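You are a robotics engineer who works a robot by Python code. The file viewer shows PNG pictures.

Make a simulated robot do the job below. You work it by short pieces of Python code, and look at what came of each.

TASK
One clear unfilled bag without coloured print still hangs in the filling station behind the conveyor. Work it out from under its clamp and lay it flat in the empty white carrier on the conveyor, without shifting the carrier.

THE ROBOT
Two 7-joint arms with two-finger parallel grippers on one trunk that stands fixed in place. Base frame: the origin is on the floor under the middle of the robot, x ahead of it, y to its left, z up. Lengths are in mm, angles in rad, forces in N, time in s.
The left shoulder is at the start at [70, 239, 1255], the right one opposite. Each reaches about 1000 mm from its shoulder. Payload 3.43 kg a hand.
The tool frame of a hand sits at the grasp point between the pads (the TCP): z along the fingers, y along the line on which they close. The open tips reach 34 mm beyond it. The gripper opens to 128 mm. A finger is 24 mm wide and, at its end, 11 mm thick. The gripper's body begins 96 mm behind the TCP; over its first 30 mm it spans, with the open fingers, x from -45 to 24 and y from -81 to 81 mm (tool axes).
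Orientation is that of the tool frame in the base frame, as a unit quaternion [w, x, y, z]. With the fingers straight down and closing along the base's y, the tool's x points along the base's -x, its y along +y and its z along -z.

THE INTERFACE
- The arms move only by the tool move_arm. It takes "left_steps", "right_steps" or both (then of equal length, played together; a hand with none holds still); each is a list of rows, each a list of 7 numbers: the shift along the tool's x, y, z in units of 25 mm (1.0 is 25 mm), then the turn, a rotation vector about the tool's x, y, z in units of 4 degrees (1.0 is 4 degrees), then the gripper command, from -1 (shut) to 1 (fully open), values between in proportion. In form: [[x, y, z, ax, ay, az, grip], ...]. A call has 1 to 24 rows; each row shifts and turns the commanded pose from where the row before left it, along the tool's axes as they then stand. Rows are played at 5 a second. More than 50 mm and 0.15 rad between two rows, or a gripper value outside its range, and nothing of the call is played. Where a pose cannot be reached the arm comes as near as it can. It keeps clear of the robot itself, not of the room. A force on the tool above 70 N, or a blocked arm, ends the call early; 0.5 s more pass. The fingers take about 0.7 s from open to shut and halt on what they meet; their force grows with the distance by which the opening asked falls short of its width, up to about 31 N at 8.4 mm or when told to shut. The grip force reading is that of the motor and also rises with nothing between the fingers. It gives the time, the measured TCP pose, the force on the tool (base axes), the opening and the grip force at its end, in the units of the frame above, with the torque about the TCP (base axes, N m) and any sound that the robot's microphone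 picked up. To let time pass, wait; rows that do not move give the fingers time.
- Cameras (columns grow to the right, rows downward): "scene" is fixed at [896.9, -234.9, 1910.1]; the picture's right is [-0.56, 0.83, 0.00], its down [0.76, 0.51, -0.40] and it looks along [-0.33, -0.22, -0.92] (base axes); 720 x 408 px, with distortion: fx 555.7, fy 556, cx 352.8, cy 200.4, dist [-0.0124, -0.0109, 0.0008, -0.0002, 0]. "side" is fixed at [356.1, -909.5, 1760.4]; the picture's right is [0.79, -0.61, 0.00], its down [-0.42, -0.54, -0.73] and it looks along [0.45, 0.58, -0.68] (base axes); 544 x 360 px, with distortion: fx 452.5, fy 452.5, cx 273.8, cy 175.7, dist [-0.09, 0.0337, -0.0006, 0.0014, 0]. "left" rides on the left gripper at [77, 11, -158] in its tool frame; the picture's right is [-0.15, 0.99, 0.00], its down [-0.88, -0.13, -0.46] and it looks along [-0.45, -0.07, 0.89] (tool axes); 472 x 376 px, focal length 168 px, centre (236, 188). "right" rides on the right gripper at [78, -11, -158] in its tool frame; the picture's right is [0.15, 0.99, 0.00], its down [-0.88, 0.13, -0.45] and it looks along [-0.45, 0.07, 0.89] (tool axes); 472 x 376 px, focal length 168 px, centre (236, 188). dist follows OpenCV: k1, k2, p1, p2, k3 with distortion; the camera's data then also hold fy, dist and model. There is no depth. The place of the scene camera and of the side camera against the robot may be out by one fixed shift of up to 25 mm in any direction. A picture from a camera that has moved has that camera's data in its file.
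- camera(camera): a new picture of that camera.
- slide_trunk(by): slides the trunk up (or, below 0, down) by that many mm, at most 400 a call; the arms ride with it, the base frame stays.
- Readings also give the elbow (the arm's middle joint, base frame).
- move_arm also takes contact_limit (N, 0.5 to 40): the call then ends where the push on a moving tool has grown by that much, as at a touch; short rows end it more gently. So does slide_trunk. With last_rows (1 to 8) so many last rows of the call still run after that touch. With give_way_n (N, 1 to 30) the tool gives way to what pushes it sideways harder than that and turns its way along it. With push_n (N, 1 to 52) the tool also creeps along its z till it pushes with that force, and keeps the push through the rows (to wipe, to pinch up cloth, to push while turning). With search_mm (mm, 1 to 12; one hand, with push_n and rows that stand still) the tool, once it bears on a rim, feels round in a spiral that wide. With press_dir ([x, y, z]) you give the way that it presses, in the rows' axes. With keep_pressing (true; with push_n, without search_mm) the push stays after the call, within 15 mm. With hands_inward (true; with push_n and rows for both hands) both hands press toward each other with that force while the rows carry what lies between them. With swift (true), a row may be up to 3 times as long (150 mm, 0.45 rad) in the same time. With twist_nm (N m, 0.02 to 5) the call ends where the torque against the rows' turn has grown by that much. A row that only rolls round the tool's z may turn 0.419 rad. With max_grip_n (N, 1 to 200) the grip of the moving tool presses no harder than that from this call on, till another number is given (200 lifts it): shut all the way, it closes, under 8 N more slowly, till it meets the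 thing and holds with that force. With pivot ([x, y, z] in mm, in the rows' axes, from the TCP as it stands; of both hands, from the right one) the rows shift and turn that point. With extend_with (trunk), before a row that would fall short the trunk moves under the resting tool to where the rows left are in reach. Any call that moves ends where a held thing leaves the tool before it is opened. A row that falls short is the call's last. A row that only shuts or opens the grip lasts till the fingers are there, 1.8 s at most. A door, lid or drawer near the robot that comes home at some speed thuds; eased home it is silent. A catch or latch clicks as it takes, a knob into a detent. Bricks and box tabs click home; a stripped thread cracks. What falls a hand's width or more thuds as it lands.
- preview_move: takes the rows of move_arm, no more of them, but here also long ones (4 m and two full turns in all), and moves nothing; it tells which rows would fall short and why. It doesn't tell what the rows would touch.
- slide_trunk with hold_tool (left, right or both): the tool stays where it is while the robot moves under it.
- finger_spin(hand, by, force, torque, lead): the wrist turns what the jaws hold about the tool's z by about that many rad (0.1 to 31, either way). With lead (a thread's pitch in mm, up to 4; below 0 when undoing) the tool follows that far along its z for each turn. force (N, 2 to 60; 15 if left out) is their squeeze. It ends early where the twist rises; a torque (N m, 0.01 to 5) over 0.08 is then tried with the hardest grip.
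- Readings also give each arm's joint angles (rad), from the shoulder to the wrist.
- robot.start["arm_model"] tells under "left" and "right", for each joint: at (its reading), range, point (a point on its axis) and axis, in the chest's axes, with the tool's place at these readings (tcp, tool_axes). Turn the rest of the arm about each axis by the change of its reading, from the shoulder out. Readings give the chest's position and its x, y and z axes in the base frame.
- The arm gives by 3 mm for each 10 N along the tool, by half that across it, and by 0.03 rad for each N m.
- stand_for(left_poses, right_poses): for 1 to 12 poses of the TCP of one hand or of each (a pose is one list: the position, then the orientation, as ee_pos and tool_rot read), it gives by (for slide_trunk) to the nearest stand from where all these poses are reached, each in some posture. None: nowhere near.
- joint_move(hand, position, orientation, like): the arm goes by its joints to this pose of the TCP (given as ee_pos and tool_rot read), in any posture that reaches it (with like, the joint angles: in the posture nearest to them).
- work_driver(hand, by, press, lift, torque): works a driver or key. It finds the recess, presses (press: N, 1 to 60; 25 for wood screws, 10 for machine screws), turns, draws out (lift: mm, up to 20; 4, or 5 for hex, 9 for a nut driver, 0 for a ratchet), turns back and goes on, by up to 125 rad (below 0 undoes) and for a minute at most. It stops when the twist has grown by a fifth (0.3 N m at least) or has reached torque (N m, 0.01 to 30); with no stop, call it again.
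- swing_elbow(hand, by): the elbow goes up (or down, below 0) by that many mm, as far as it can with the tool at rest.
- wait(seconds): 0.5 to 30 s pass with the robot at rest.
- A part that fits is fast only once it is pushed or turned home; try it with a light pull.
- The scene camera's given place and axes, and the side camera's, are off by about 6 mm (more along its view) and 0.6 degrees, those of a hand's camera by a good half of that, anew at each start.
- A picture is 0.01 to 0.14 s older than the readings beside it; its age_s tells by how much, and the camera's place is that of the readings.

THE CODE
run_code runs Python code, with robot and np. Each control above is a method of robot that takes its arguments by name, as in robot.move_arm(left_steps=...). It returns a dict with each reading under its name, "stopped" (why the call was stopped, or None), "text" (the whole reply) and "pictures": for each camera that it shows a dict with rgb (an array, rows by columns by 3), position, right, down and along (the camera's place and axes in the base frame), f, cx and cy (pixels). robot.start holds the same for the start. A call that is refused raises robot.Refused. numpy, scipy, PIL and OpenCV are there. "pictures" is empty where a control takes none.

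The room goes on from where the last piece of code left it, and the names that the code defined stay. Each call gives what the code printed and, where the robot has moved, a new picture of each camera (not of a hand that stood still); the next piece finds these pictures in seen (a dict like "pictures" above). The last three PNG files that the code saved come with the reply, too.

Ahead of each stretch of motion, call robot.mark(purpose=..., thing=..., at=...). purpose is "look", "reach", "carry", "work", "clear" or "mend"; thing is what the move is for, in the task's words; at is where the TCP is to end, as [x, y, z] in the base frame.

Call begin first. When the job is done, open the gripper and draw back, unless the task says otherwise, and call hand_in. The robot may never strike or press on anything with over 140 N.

Request:
begin()

```text
The code runs in /workdir/runs/start0.
clock: 0.0
left_ee_pos: [587.4, -77.6, 1283.7]
left_tool_rot: [0.0, -0.001, 1.0, -0.001]
left_ft_force: [0.0, -0.3, 0.2]
left_wrist_torque: [-0.02, 0.03, 0.02]
left_opening: 128.1
left_gripper_force: 0.0
left_joint angles: [2.002, 0.051, -1.487, 1.269, -1.185, 1.787, -1.862]
left_elbow: [456.4, 230.9, 1436.5]
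right_ee_pos: [358.3, -435.4, 1242.5]
right_tool_rot: [0.0, 0.0, 1.0, 0.002]
right_ft_force: [-0.2, 0.1, -0.2]
right_wrist_torque: [-0.02, 0.0, 0.01]
right_opening: 128.0
right_gripper_force: 0.1
right_joint angles: [0.063, 1.936, 0.396, 2.211, -1.004, 1.693, -2.403]
right_elbow: [92.6, -635.2, 1421.9]
trunk travel left (down, up): [-735.0, 205.0]
chest position: [3.6, -3.1, 1254.6]
chest axes: [[1.0, 0.0002, -0.0032], [-0.0002, 1.0, 0.0021], [0.0032, -0.0021, 1.0]]
at 0 s; pictures: scene, right, left, side
```

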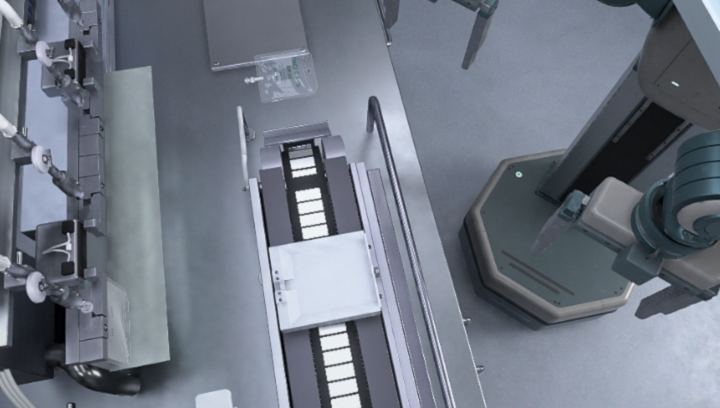

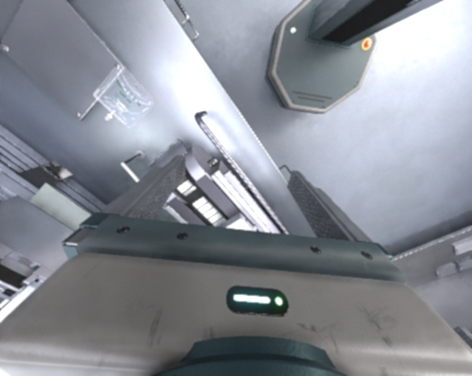

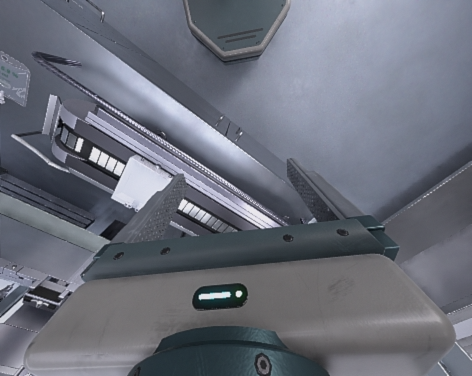

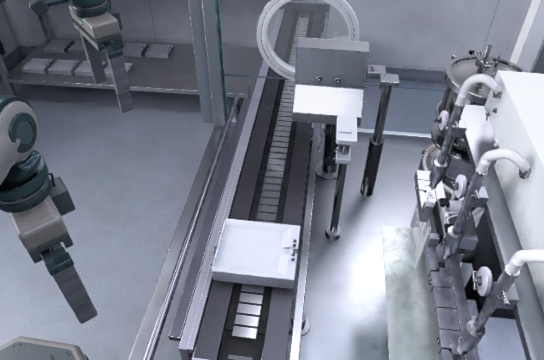

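```python
from PIL import Image
import cv2
P=robot.start['pictures']
for k,v in P.items():
    print(k,{a:b for a,b in v.items() if a!='rgb'})
print({k:v for k,v in robot.start.items() if k not in('pictures','text')})
def crop(p,box,s,name):
    im=Image.fromarray(p['rgb'] if isinstance(p,dict) else p).crop(box)
    im=im.resize((int(im.width*s),int(im.height*s)),Image.BICUBIC); im.save(name)
crop(P['scene'],(0,170,240,408),5,'a.png')
crop(P['side'],(350,90,544,360),5,'b.png')
crop(P['scene'],(0,0,720,408),2,'c.png')
```

```text
scene {'position': array([ 896.9, -234.9, 1910.1]), 'right': array([-0.5611,  0.8277,  0.    ]), 'down': array([ 0.7588,  0.5144, -0.3994]), 'along': array([-0.3306, -0.2241, -0.9168]), 'f': 555.7, 'cx': 352.8, 'cy': 200.4, 'fy': 556.0, 'dist': array([-0.0124, -0.0109,  0.0008, -0.0002,  0.    ]), 'model': 'radial', 'age_s': 0.102}
right {'position': array([ 281.8, -446.7, 1399.7]), 'right': array([-1.470e-01,  9.891e-01,  5.000e-04]), 'down': array([0.8814, 0.1307, 0.454 ]), 'along': array([ 0.4489,  0.0672, -0.891 ]), 'f': 167.7, 'cx': 236.0, 'cy': 188.0, 'age_s': 0.023}
left {'position': array([ 509.7,  -67.3, 1442.6]), 'right': array([0.1449, 0.9894, 0.0014]), 'down': array([ 0.8803, -0.1296,  0.4563]), 'along': array([ 0.4517, -0.0649, -0.8898]), 'f': 167.7, 'cx': 236.0, 'cy': 188.0, 'age_s': 0.039}
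side {'position': array([ 356.1, -909.5, 1760.4]), 'right': array([ 0.7901, -0.613 ,  0.    ]), 'down': array([-0.418 , -0.5387, -0.7315]), 'along': array([ 0.4484,  0.5779, -0.6819]), 'f': 452.5, 'cx': 273.8, 'cy': 175.7, 'fy': 452.5, 'dist': array([-0.09  ,  0.0337, -0.0006,  0.0014,  0.    ]), 'model': 'radial', 'age_s': 0.101}
{'stopped': None, 'clock': 0.0, 'left_ee_pos': [587.4, -77.6, 1283.7], 'left_tool_rot': [0.0, -0.001, 1.0, -0.001], 'left_ft_force': [0.0, -0.3, 0.2], 'left_wrist_torque': [-0.02, 0.03, 0.02], 'left_opening': 128.1, 'left_gripper_force': 0.0, 'left_joint angles': [2.002, 0.051, -1.487, 1.269, -1.185, 1.787, -1.862], 'left_elbow': [456.4, 230.9, 1436.5], 'right_ee_pos': [358.3, -435.4, 1242.5], 'right_tool_rot': [0.0, 0.0, 1.0, 0.002], 'right_ft_force': [-0.2, 0.1, -0.2], 'right_wrist_torque': [-0.02, 0.0, 0.01], 'right_opening': 128.0, 'right_gripper_force': 0.1, 'right_joint angles': [0.063, 1.936, 0.396, 2.211, -1.004, 1.693, -2.403], 'right_elbow': [92.6, -635.2, 1421.9], 'trunk travel left (down, up)': [-735.0, 205.0], 'chest position': [3.6, -3.1, 1254.6], 'chest axes': [[1.0, 0.0002, -0.0032], [-0.0002, 1.0, 0.0021], [0.0032, -0.0021, 1.0]], 'arm_model': {'left': {'at': [2.00137, 0.05079, -1.48685, 1.26851, -1.18543, 1.78757, -1.86174], 'range': [[-1.15192, 2.96706], [-0.40143, 2.56563], [-2.56563, 2.56563], [0.03491, 2.51327], [-2.86234, 2.86234], [-2.00713, 2.00713], [-3.00197, 3.00197]], 'point': [[65.9, 165.9, 0.2], [65.9, 242.0, 0.1], [182.4, 248.7, 54.0], [454.5, 231.7, 183.1], [512.8, 142.3, 218.9], [576.9, -71.6, 269.2], [577.2, -71.8, 214.2]], 'axis': [[0.0, -1.0, 0.0021], [-0.4203, 0.0019, 0.9074], [-0.9062, -0.0516, -0.4197], [0.4227, -0.0856, -0.9022], [-0.28, 0.9345, -0.2199], [0.9576, 0.2881, 0.0048], [-0.006, 0.0034, 1.0]],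 'slides': [False, False, False, False, False, False, False], 'tcp': [578.3, -72.4, 33.2], 'tool_axes': [[-1.0, -0.0012, -0.006], [-0.0012, 1.0, -0.0034], [0.006, -0.0034, -1.0]]}, 'right': {'at': [0.06266, 1.93505, 0.39671, 2.21063, -1.00409, 1.69314, -2.40279], 'range': [[-1.15192, 2.96706], [-0.40143, 2.56563], [-2.56563, 2.56563], [0.03491, 2.51327], [-2.86234, 2.86234], [-2.00713, 2.00713], [-3.00197, 3.00197]], 'point': [[65.9, -160.7, 0.9], [65.9, -236.8, 1.1], [62.9, -356.8, 47.0], [85.1, -632.3, 167.9], [181.0, -582.0, 198.8], [348.8, -429.0, 227.2], [349.1, -429.2, 172.2]], 'axis': [[0.0, -1.0, 0.0021], [-0.9978, -0.0001, -0.0659], [-0.0235, -0.9336, 0.3574], [-0.4423, 0.3303, 0.8338], [0.7332, 0.6686, 0.1241], [-0.6732, 0.7394, -0.0062], [0.0057, -0.0032, -1.0]], 'slides': [False, False, False, False, False, False, False], 'tcp': [350.1, -429.7, -8.8], 'tool_axes': [[-1.0, 0.0002, -0.0057], [0.0002, 1.0, -0.0032], [0.0057, -0.0032, -1.0]]}}}
at 0 s; pictures: a.png, b.png, c.png
```

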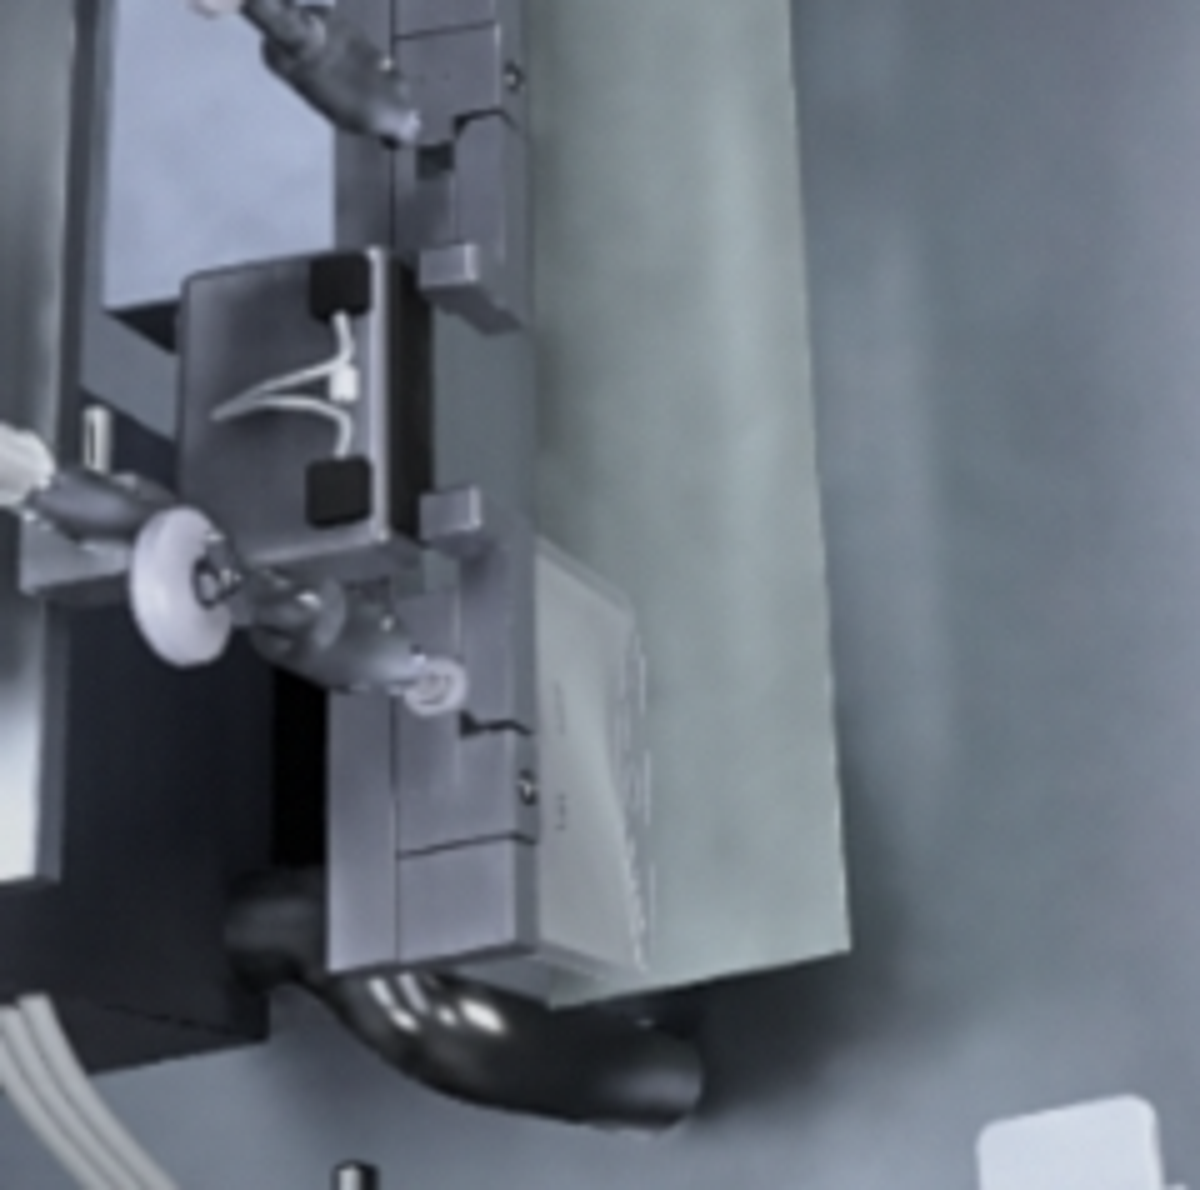

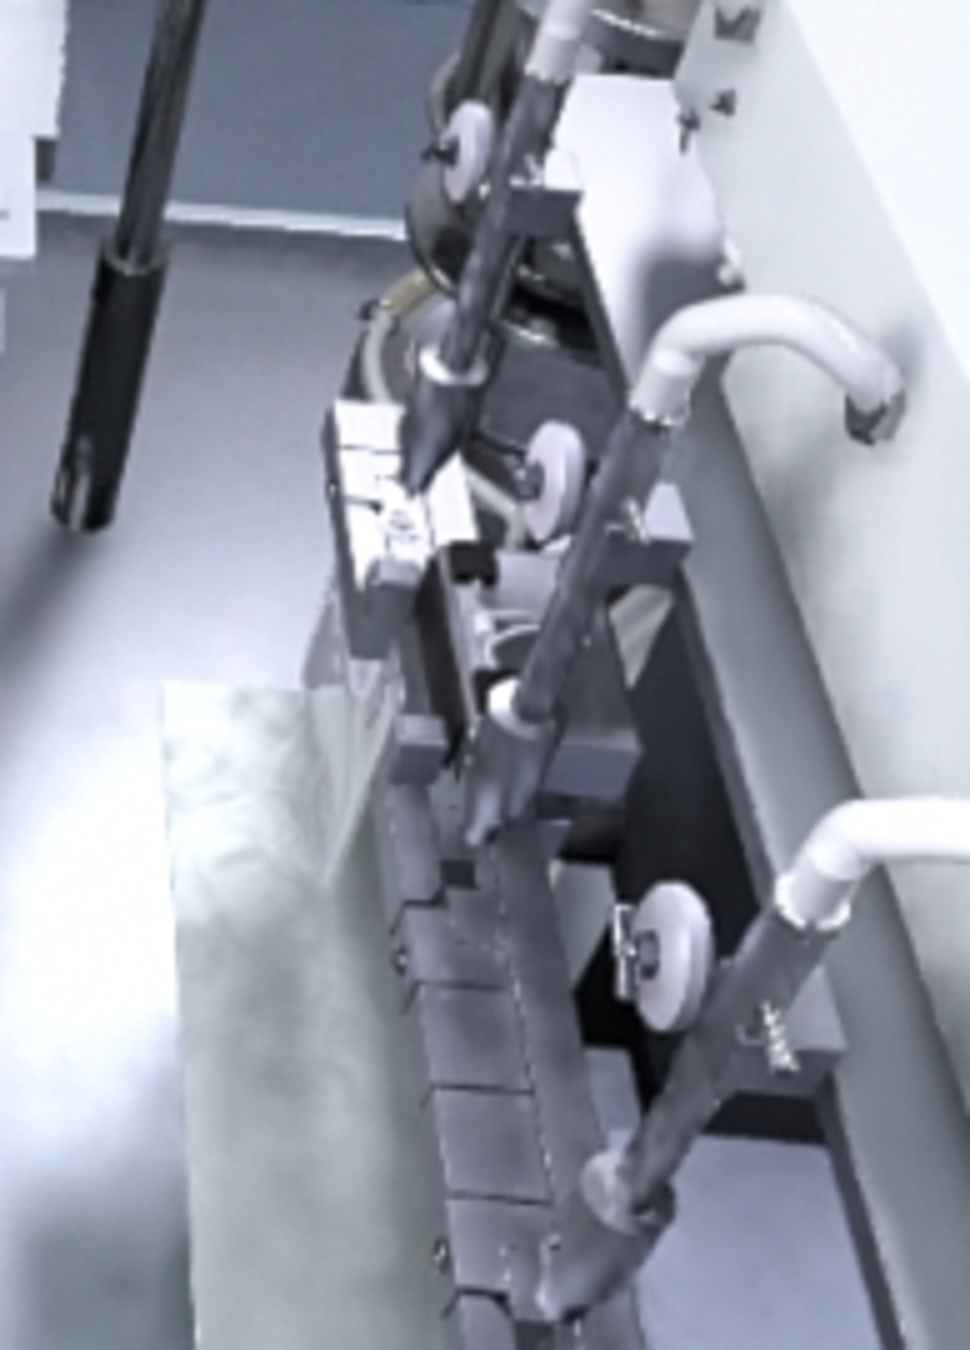

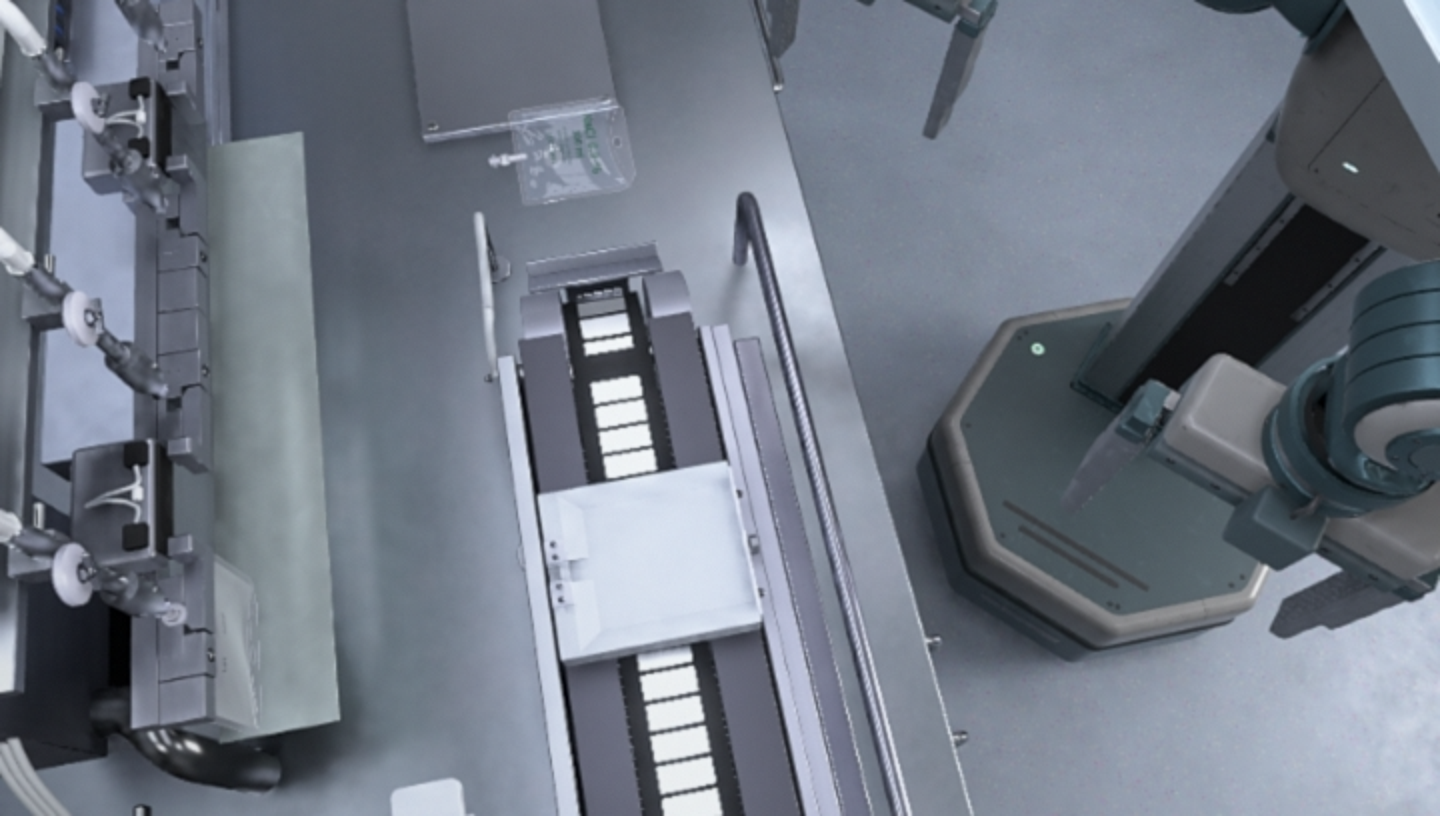

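```python
from scipy.spatial.transform import Rotation as Rot
np.set_printoptions(precision=1,suppress=True,linewidth=150)
def ray(p,uv):
    K=np.array([[p['f'],0,p['cx']],[0,p.get('fy',p['f']),p['cy']],[0,0,1.]])
    d=np.array(p.get('dist',np.zeros(5)),float)
    x,y=cv2.undistortPoints(np.array([[uv]],float),K,d)[0,0]
    r=np.array(p['along'])+x*np.array(p['right'])+y*np.array(p['down'])
    return np.array(p['position'],float),r/np.linalg.norm(r)
def proj(p,X):
    X=np.atleast_2d(X).astype(float)-np.array(p['position'])
    R=np.array([p['right'],p['down'],p['along']])
    K=np.array([[p['f'],0,p['cx']],[0,p.get('fy',p['f']),p['cy']],[0,0,1.]])
    d=np.array(p.get('dist',np.zeros(5)),float)
    return cv2.projectPoints(X@R.T,np.zeros(3),np.zeros(3),K,d)[0][:,0]
def tri(*obs):
    A=np.zeros((3,3));b=np.zeros(3);rs=[]
    for p,uv in obs:
        o,r=ray(p,uv);M=np.eye(3)-np.outer(r,r);A+=M;b+=M@o;rs.append((o,r))
    X=np.linalg.solve(A,b)
    return X,[round(float(np.linalg.norm(np.cross(X-o,r))),1) for o,r in rs]
def onz(p,uv,z):
    o,r=ray(p,uv);return o+r*(z-o[2])/r[2]
def avg(cam,n=8):
    ps=[robot.camera(camera=cam)['pictures'][cam] for i in range(n)]
    q=dict(ps[0]);q['rgb']=np.mean([p['rgb'].astype(float) for p in ps],0).round().astype(np.uint8);return q
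S=avg('scene');D=avg('side')
from PIL import ImageDraw
def gcrop(p,box,s,name,step=10,pts=None,gain=None):
    a=p['rgb'] if isinstance(p,dict) else p
    im=Image.fromarray(a).crop(box)
    if gain:
        b=np.array(im).astype(float);lo,hi=np.percentile(b,gain);im=Image.fromarray(np.clip((b-lo)/(hi-lo)*255,0,255).astype(np.uint8))
    im=im.resize((int(im.width*s),int(im.height*s)),Image.BICUBIC);d=ImageDraw.Draw(im)
    for x in range((box[0]//step+1)*step,box[2],step):
        X=(x-box[0]+.5)*s;d.line([X,0,X,8],fill=(255,255,0));d.text((X-8,9),str(x),fill=(255,0,0))
    for y in range((box[1]//step+1)*step,box[3],step):
        Y=(y-box[1]+.5)*s;d.line([0,Y,8,Y],fill=(255,255,0));d.text((9,Y-5),str(y),fill=(255,0,0))
    if pts is not None:
        for u,v in pts:
            X=(u-box[0]+.5)*s;Y=(v-box[1]+.5)*s;d.ellipse([X-3,Y-3,X+3,Y+3],outline=(255,0,0))
    im.save(name)
gcrop(S,(250,215,400,345),8,'a.png')
gcrop(D,(195,205,315,305),9,'b.png')
gcrop(S,(60,260,150,380),10,'c.png',gain=(1,99.5))
print(tri((S,(86.5,306.5)),(D,(430,193.5))))
```

```text
(array([ 956.2, -624. , 1163.2]), [5.8, 5.8])
at 0 s; pictures: a.png, b.png, c.png
```

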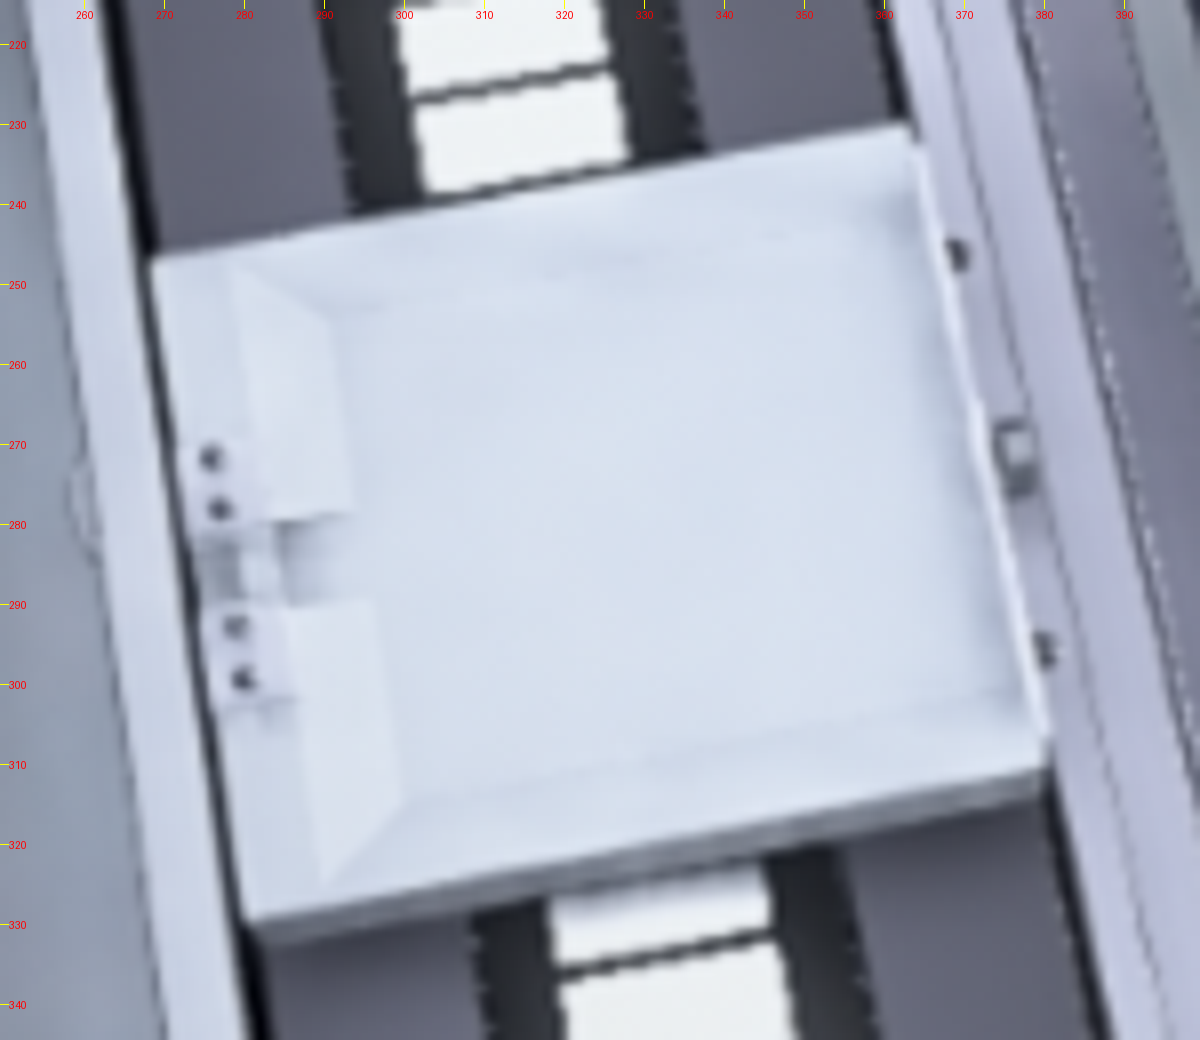

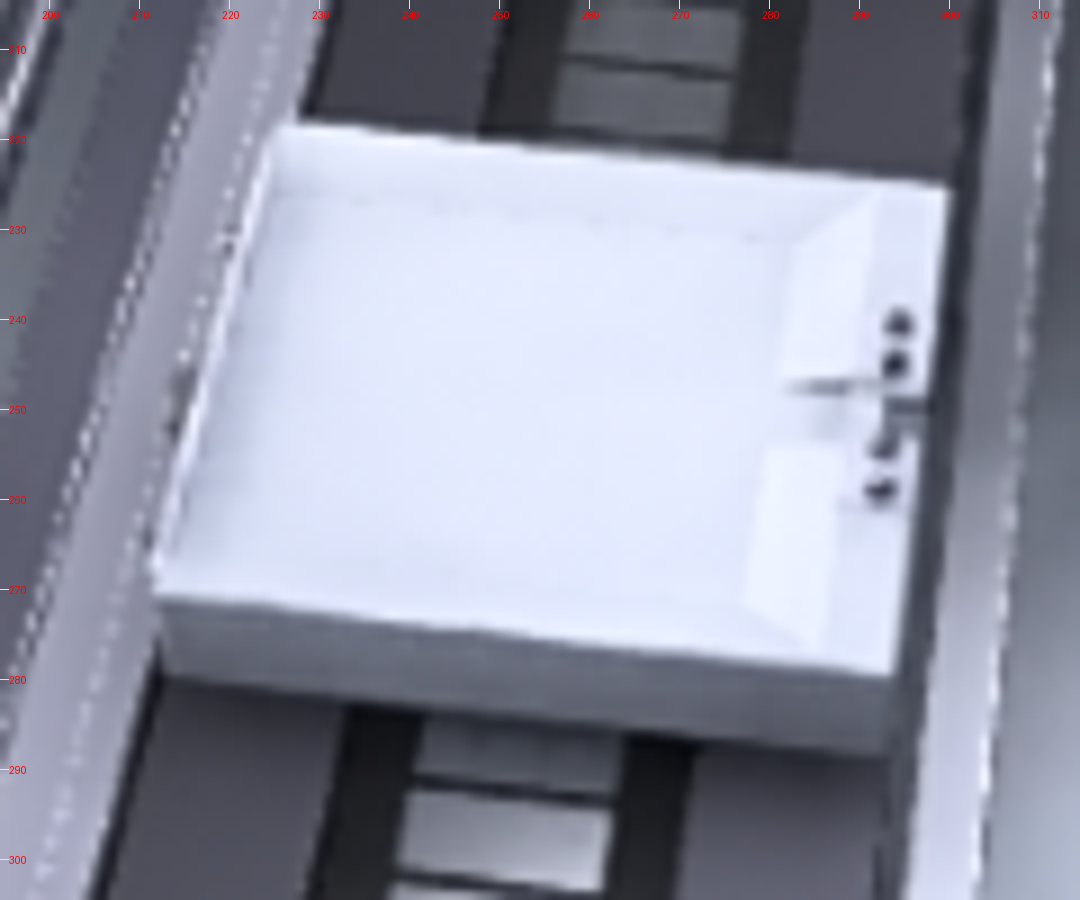

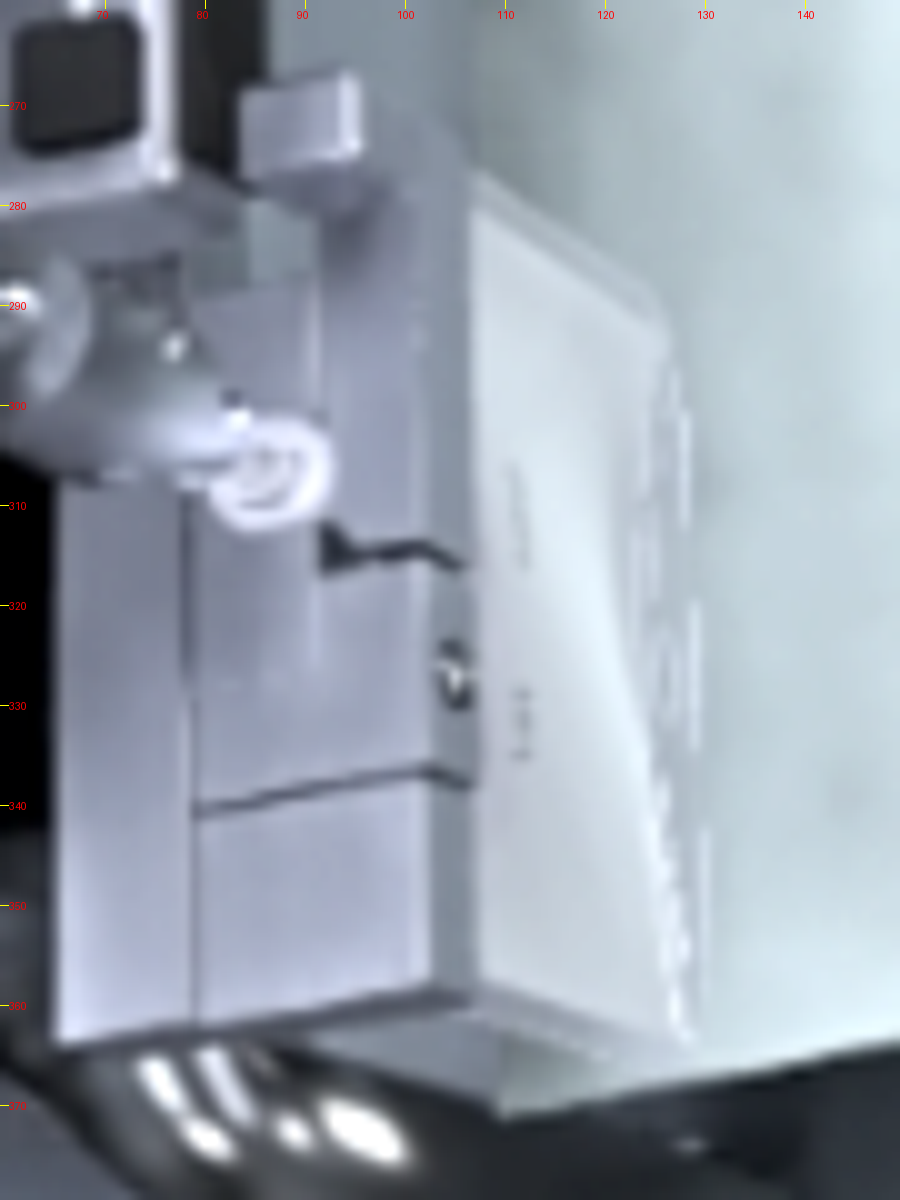

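```python
pairs={'c1':((268.5,246.8),(293.5,279)),'c2':((363,230),(211.5,270)),'c3':((380.5,310),(225.5,218.3)),'c4':((280,329.5),(299.8,225.5)),
's1':((275.8,271.8),(292.2,259)),'s4':((279.8,299.3),(294.3,240.5))}
for k,(a,b) in pairs.items(): print(k,tri((S,a),(D,b)))
gcrop(D,(390,155,480,285),10,'a.png',gain=(1,99.9))
gcrop(S,(40,70,140,240),7,'b.png',gain=(1,99.5))
gcrop(D,(410,230,500,360),9,'c.png',gain=(1,95))
```

```text
c1 (array([ 713.9, -526.7,  989.7]), [8.4, 8.4])
c2 (array([ 594.6, -408.1,  989.7]), [8.8, 8.8])
c3 (array([ 696.3, -305.4,  987.7]), [8.5, 8.5])
c4 (array([ 816.7, -424.4,  987.6]), [8.2, 8.2])
s1 (array([ 742.7, -488.1,  991.8]), [8.8, 8.8])
s4 (array([ 777. , -453.5,  993. ]), [8.7, 8.7])
at 0 s; pictures: a.png, b.png, c.png
```

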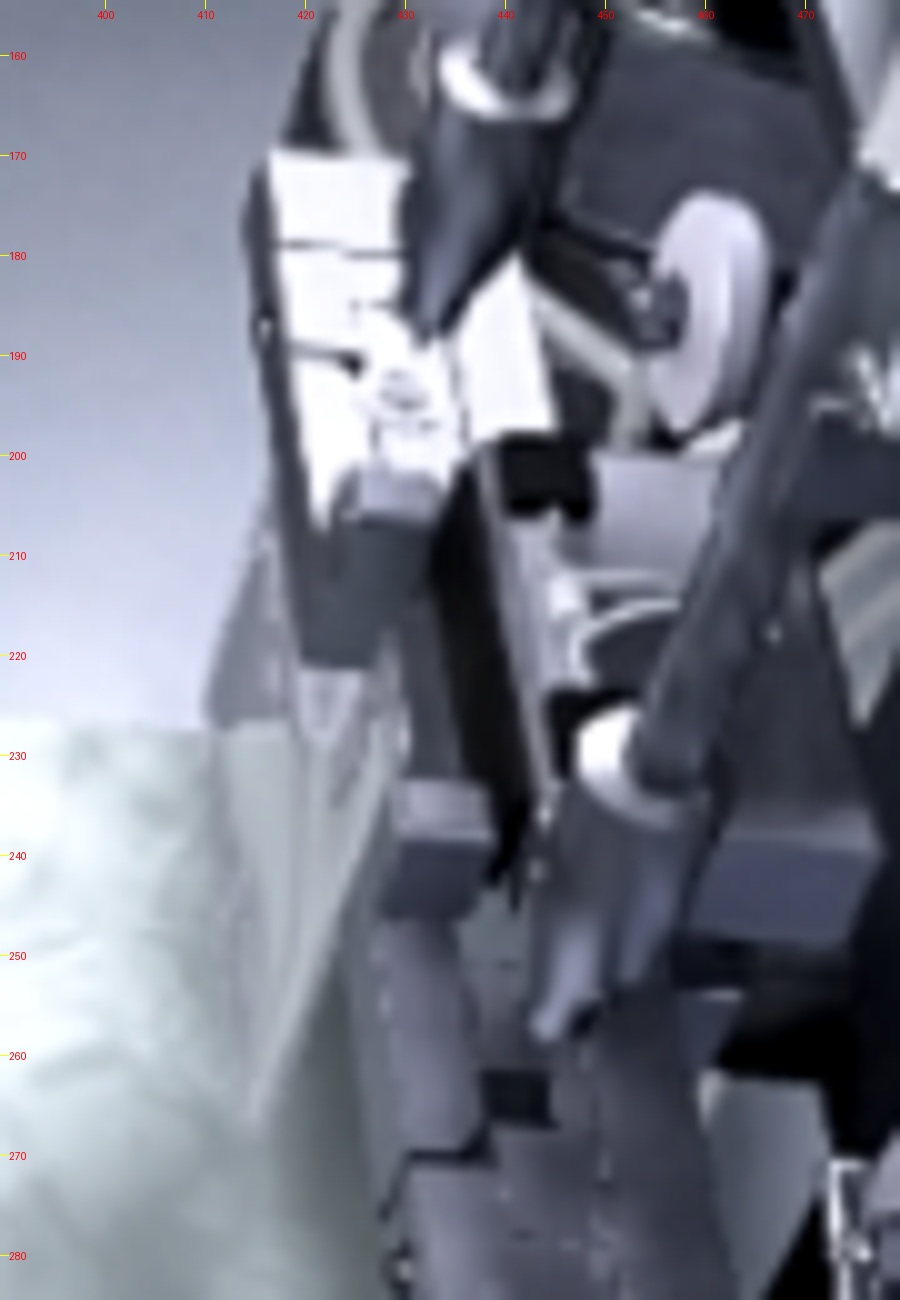

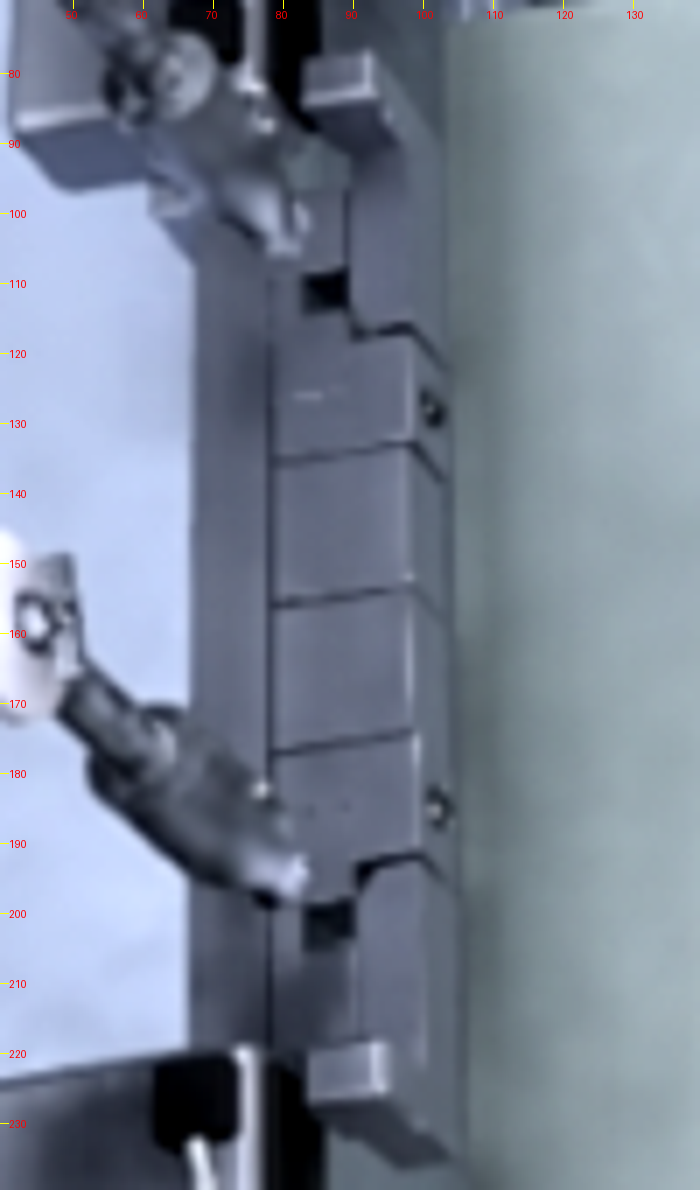

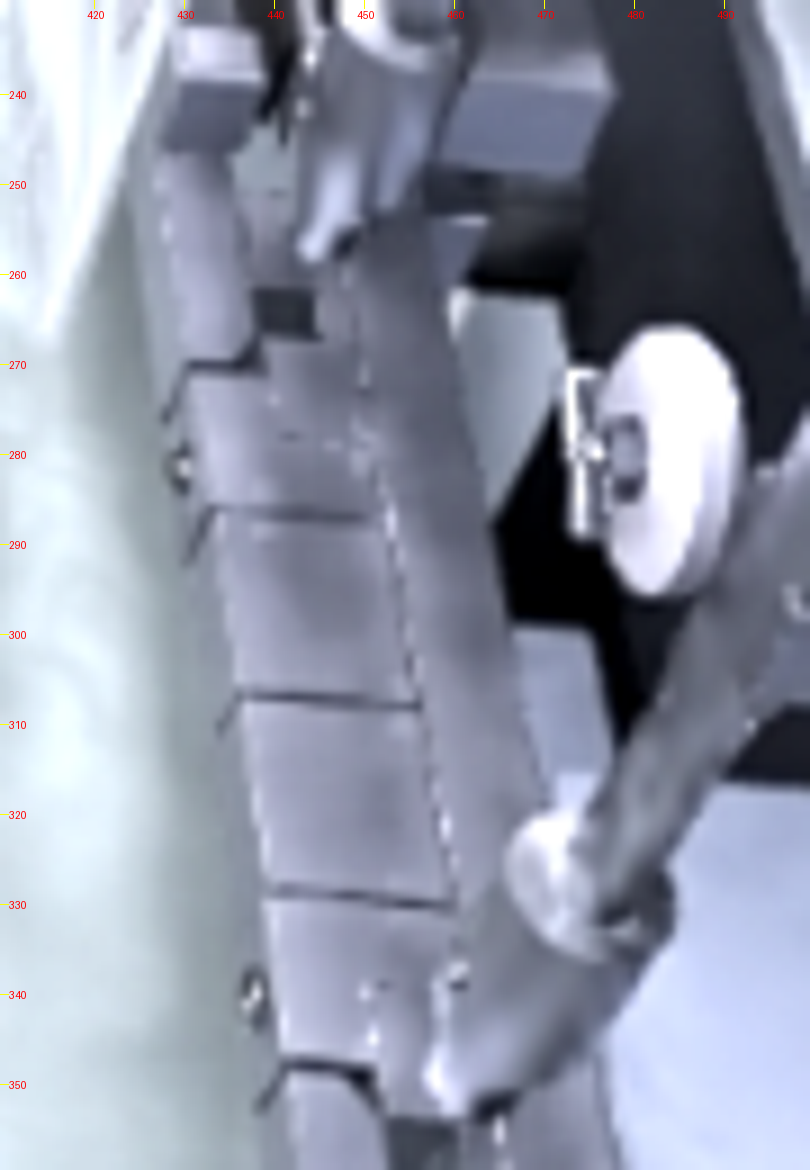

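```python
def Rq(q): return Rot.from_quat([q[1],q[2],q[3],q[0]]).as_matrix()
def qR(R):
    q=Rot.from_matrix(R).as_quat();return [q[3],q[0],q[1],q[2]]
st=robot.start
def tips(st,h):
    p=np.array(st[h+'_ee_pos']);R=Rq(st[h+'_tool_rot']);w=st[h+'_opening']/2
    return np.array([p+R@np.array([x,s*(w+t),34]) for s in(-1,1) for x in(-12,12) for t in(0,11)])
TL=tips(st,'left');TR=tips(st,'right')
gcrop(S,(510,170,720,340),6,'a.png',pts=proj(S,TL))
gcrop(S,(370,0,510,90),8,'b.png',pts=proj(S,TR))
gcrop(D,(30,50,170,340),5,'c.png',pts=proj(D,np.vstack([TL,TR])))
print(proj(S,TL),proj(S,TR),proj(D,TL),proj(D,TR))
```

```text
[[551.  270.4]
 [542.9 265.6]
 [559.5 254.9]
 [551.5 250.2]
 [648.6 328.9]
 [657.3 334.1]
 [656.2 312.1]
 [664.8 317.2]] [[401.3  38.9]
 [395.4  35.8]
 [409.3  28.9]
 [403.4  25.9]
 [472.3  76.3]
 [478.6  79.6]
 [479.9  65.7]
 [486.2  68.9]] [[135.6 105.2]
 [138.  107.6]
 [124.6 109.5]
 [126.9 112. ]
 [110.9  79.5]
 [108.9  77.5]
 [100.5  83.2]
 [ 98.6  81.1]] [[102.2 302.2]
 [105.3 307.8]
 [ 86.  311.2]
 [ 89.  317. ]
 [ 70.3 244.4]
 [ 67.9 240. ]
 [ 55.5 251.8]
 [ 53.2 247.2]]
at 0 s; pictures: a.png, b.png, c.png
```

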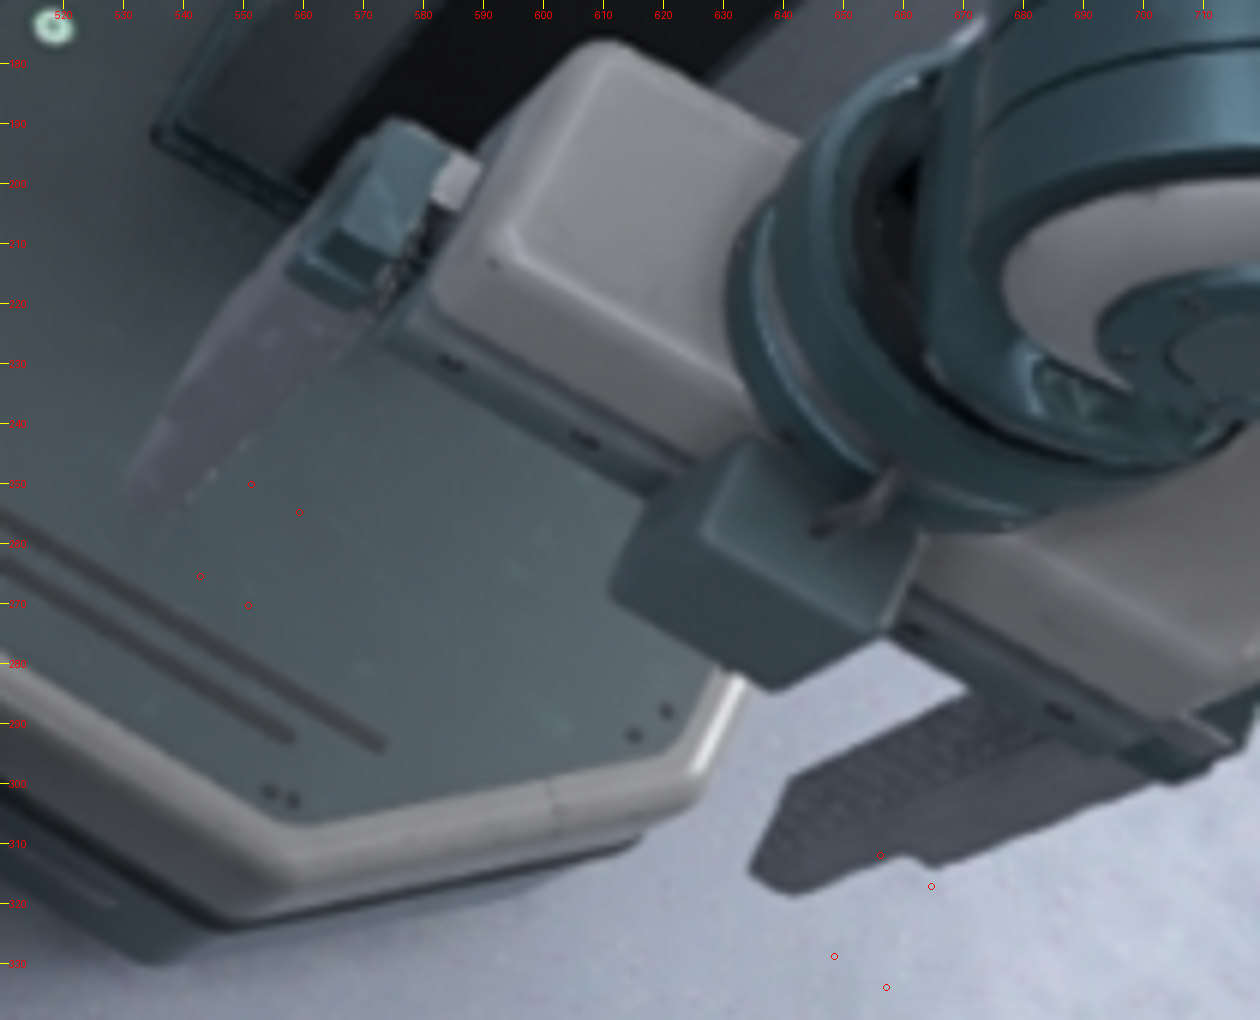

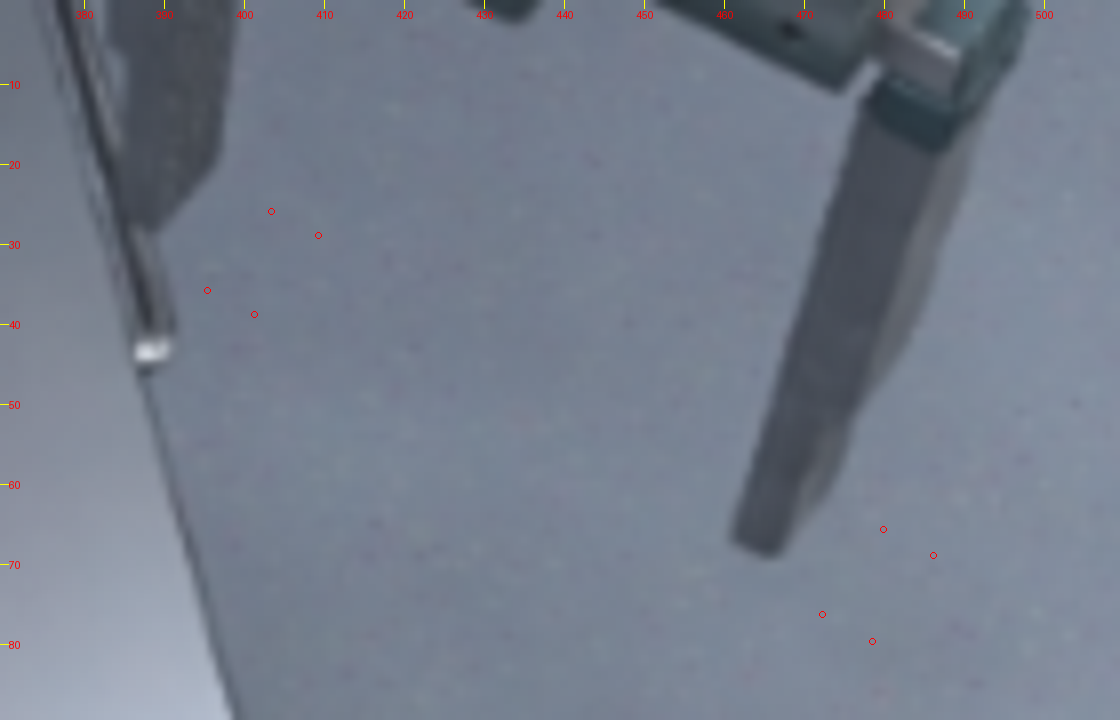

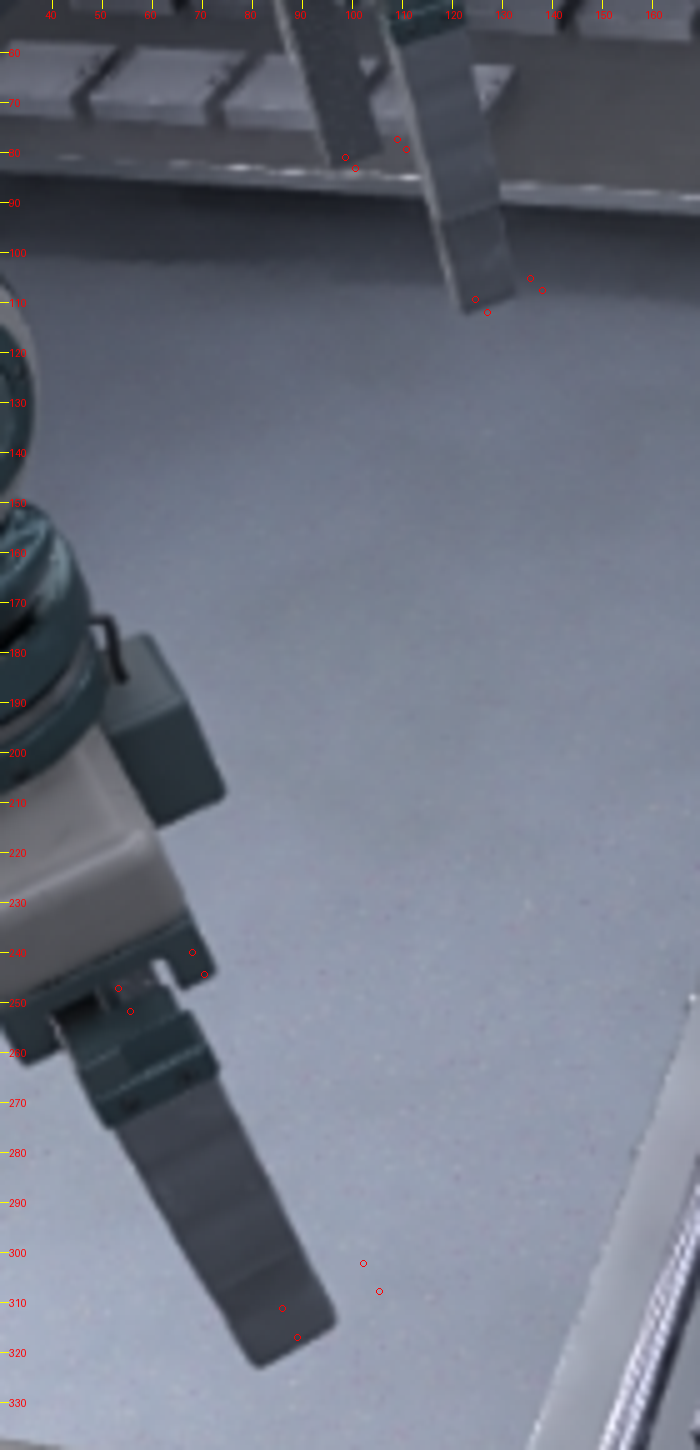

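```python
from scipy.optimize import least_squares
def adj(p,v):
    q=dict(p);R=Rot.from_rotvec(v[3:6]).as_matrix()
    q['position']=np.array(p['position'])+v[:3]
    for k in('right','down','along'):q[k]=R@np.array(p[k])
    return q
kS=[(TL[4],(634.3,314.5)),(TL[5],(642,319)),(TL[6],(641,299)),(TL[0],(537.5,256)),(TR[4],(460.7,67)),(TR[5],(466.5,69.7)),(TR[0],(389,28.5)),(TR[2],(397,19))]
kD=[(TL[1],(132.9,108.3)),(TL[3],(122.1,112.4)),(TL[4],(106,79.7)),(TL[6],(95.5,83.5)),(TR[1],(97.2,314)),(TR[3],(81,323.4))]
pairs.update({'port':((86.8,306.3),(429.3,193.2)),'scr4':((105,327.2),(416,187.2)),'scr3':((102.2,185),(429.7,281.5)),'scr2':((101.3,128),(437.6,340.3)),
'railend':((102.6,358),(416.3,169.5)),'g1':((98.5,174),(433,286)),'g2':((98,153.6),(435.8,306.5)),'g3':((98,132.8),(439.2,328.3)),'tray':((169.5,359.5),(382.3,226))})
def res(v):
    s=adj(S,v[:6]);d=adj(D,v[6:12]);r=[]
    for X,uv in kS:r+=list((proj(s,X)[0]-uv)/0.8)
    for X,uv in kD:r+=list((proj(d,X)[0]-uv)/0.8)
    for a,b in pairs.values():
        X,_=tri((s,a),(d,b));r+=list((proj(s,X)[0]-a)/0.5)+list((proj(d,X)[0]-b)/0.5)
    r+=list(v[:3]/15)+list(v[3:6]/0.007)+list(v[6:9]/15)+list(v[9:12]/0.007)
    return np.array(r)
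sol=least_squares(res,np.zeros(12),x_scale=[1,1,1,.001,.001,.001]*2);V=sol.x
print(V[:3],V[3:6]*1000,V[6:9],V[9:]*1000,np.round(sol.fun,1))
S2=adj(S,V[:6]);D2=adj(D,V[6:])
for k,(a,b) in pairs.items(): print(k,tri((S2,a),(D2,b)))
R0=avg('right');L0=avg('left')
gcrop(R0,(0,0,240,320),4,'a.png',step=20)
gcrop(L0,(0,40,240,376),4,'b.png',step=20,pts=proj(L0,[tri((S2,a),(D2,b))[0] for a,b in pairs.values()]))
gcrop(D,(0,0,544,360),2.5,'c.png',step=20)
```

```text
[ 5.1 14.9 -3.4] [ 7.7  1.5 -6.9] [ 10.8   9.8 -12.8] [ 2.3 -2.9 -1.2] [-0.9 -0.1  0.3  0.6  0.3 -1.4 -0.4  1.5 -0.8 -1.  -0.2 -0.2  0.6  0.9  0.6  0.5  0.3 -0.3 -0.4  0.1 -0.1 -0.3 -0.2 -0.4  0.2 -0.  -0.7  0.2  0.2
 -0.   0.2  0.   0.2 -0.   0.2  0.1  0.3 -0.1  0.2  0.1  0.5 -0.1  0.4  0.   0.8 -0.2  0.6  0.   0.9 -0.3  0.7  0.  -0.   0.  -0.1  0.1  0.4 -0.1
  0.3 -0.  -0.1  0.  -0.1  0.1 -0.2  0.1 -0.3  0.1 -1.4  0.2 -0.9  0.2  0.1  0.   0.1  0.   0.5  0.   0.4 -0.  -0.3  0.1 -0.3  0.1 -0.9  0.2 -0.6
  0.1  0.3  1.  -0.2  1.1  0.2 -1.   0.7  0.7 -0.9  0.3 -0.4 -0.2]
c1 (array([ 720.9, -510.6,  978.6]), [0.2, 0.2])
c2 (array([ 602. , -390.3,  977.8]), [0.2, 0.2])
c3 (array([ 704.5, -287.5,  975.8]), [0.3, 0.3])
c4 (array([ 824.5, -408.2,  976.2]), [0.4, 0.4])
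s1 (array([ 749.9, -471.9,  980.6]), [0.7, 0.7])
s4 (array([ 784.5, -437.3,  981.6]), [0.8, 0.8])
port (array([ 961.5, -610. , 1153.7]), [0.1, 0.1])
scr4 (array([ 969.4, -576.3, 1138.8]), [0.2, 0.2])
scr3 (array([ 814.7, -730.4, 1139.1]), [0.1, 0.1])
scr2 (array([ 742.4, -802.1, 1139.4]), [0.2, 0.2])
railend (array([1001.2, -547.7, 1146.9]), [0.9, 0.9])
g1 (array([ 805.3, -741.7, 1148.5]), [0.0, 0.0])
g2 (array([ 780. , -767.4, 1147.7]), [0.3, 0.3])
g3 (array([ 753.6, -793.3, 1148.7]), [0.2, 0.2])
tray (array([ 963.6, -526.7,  983.1]), [0.7, 0.7])
at 0 s; pictures: a.png, b.png, c.png
```

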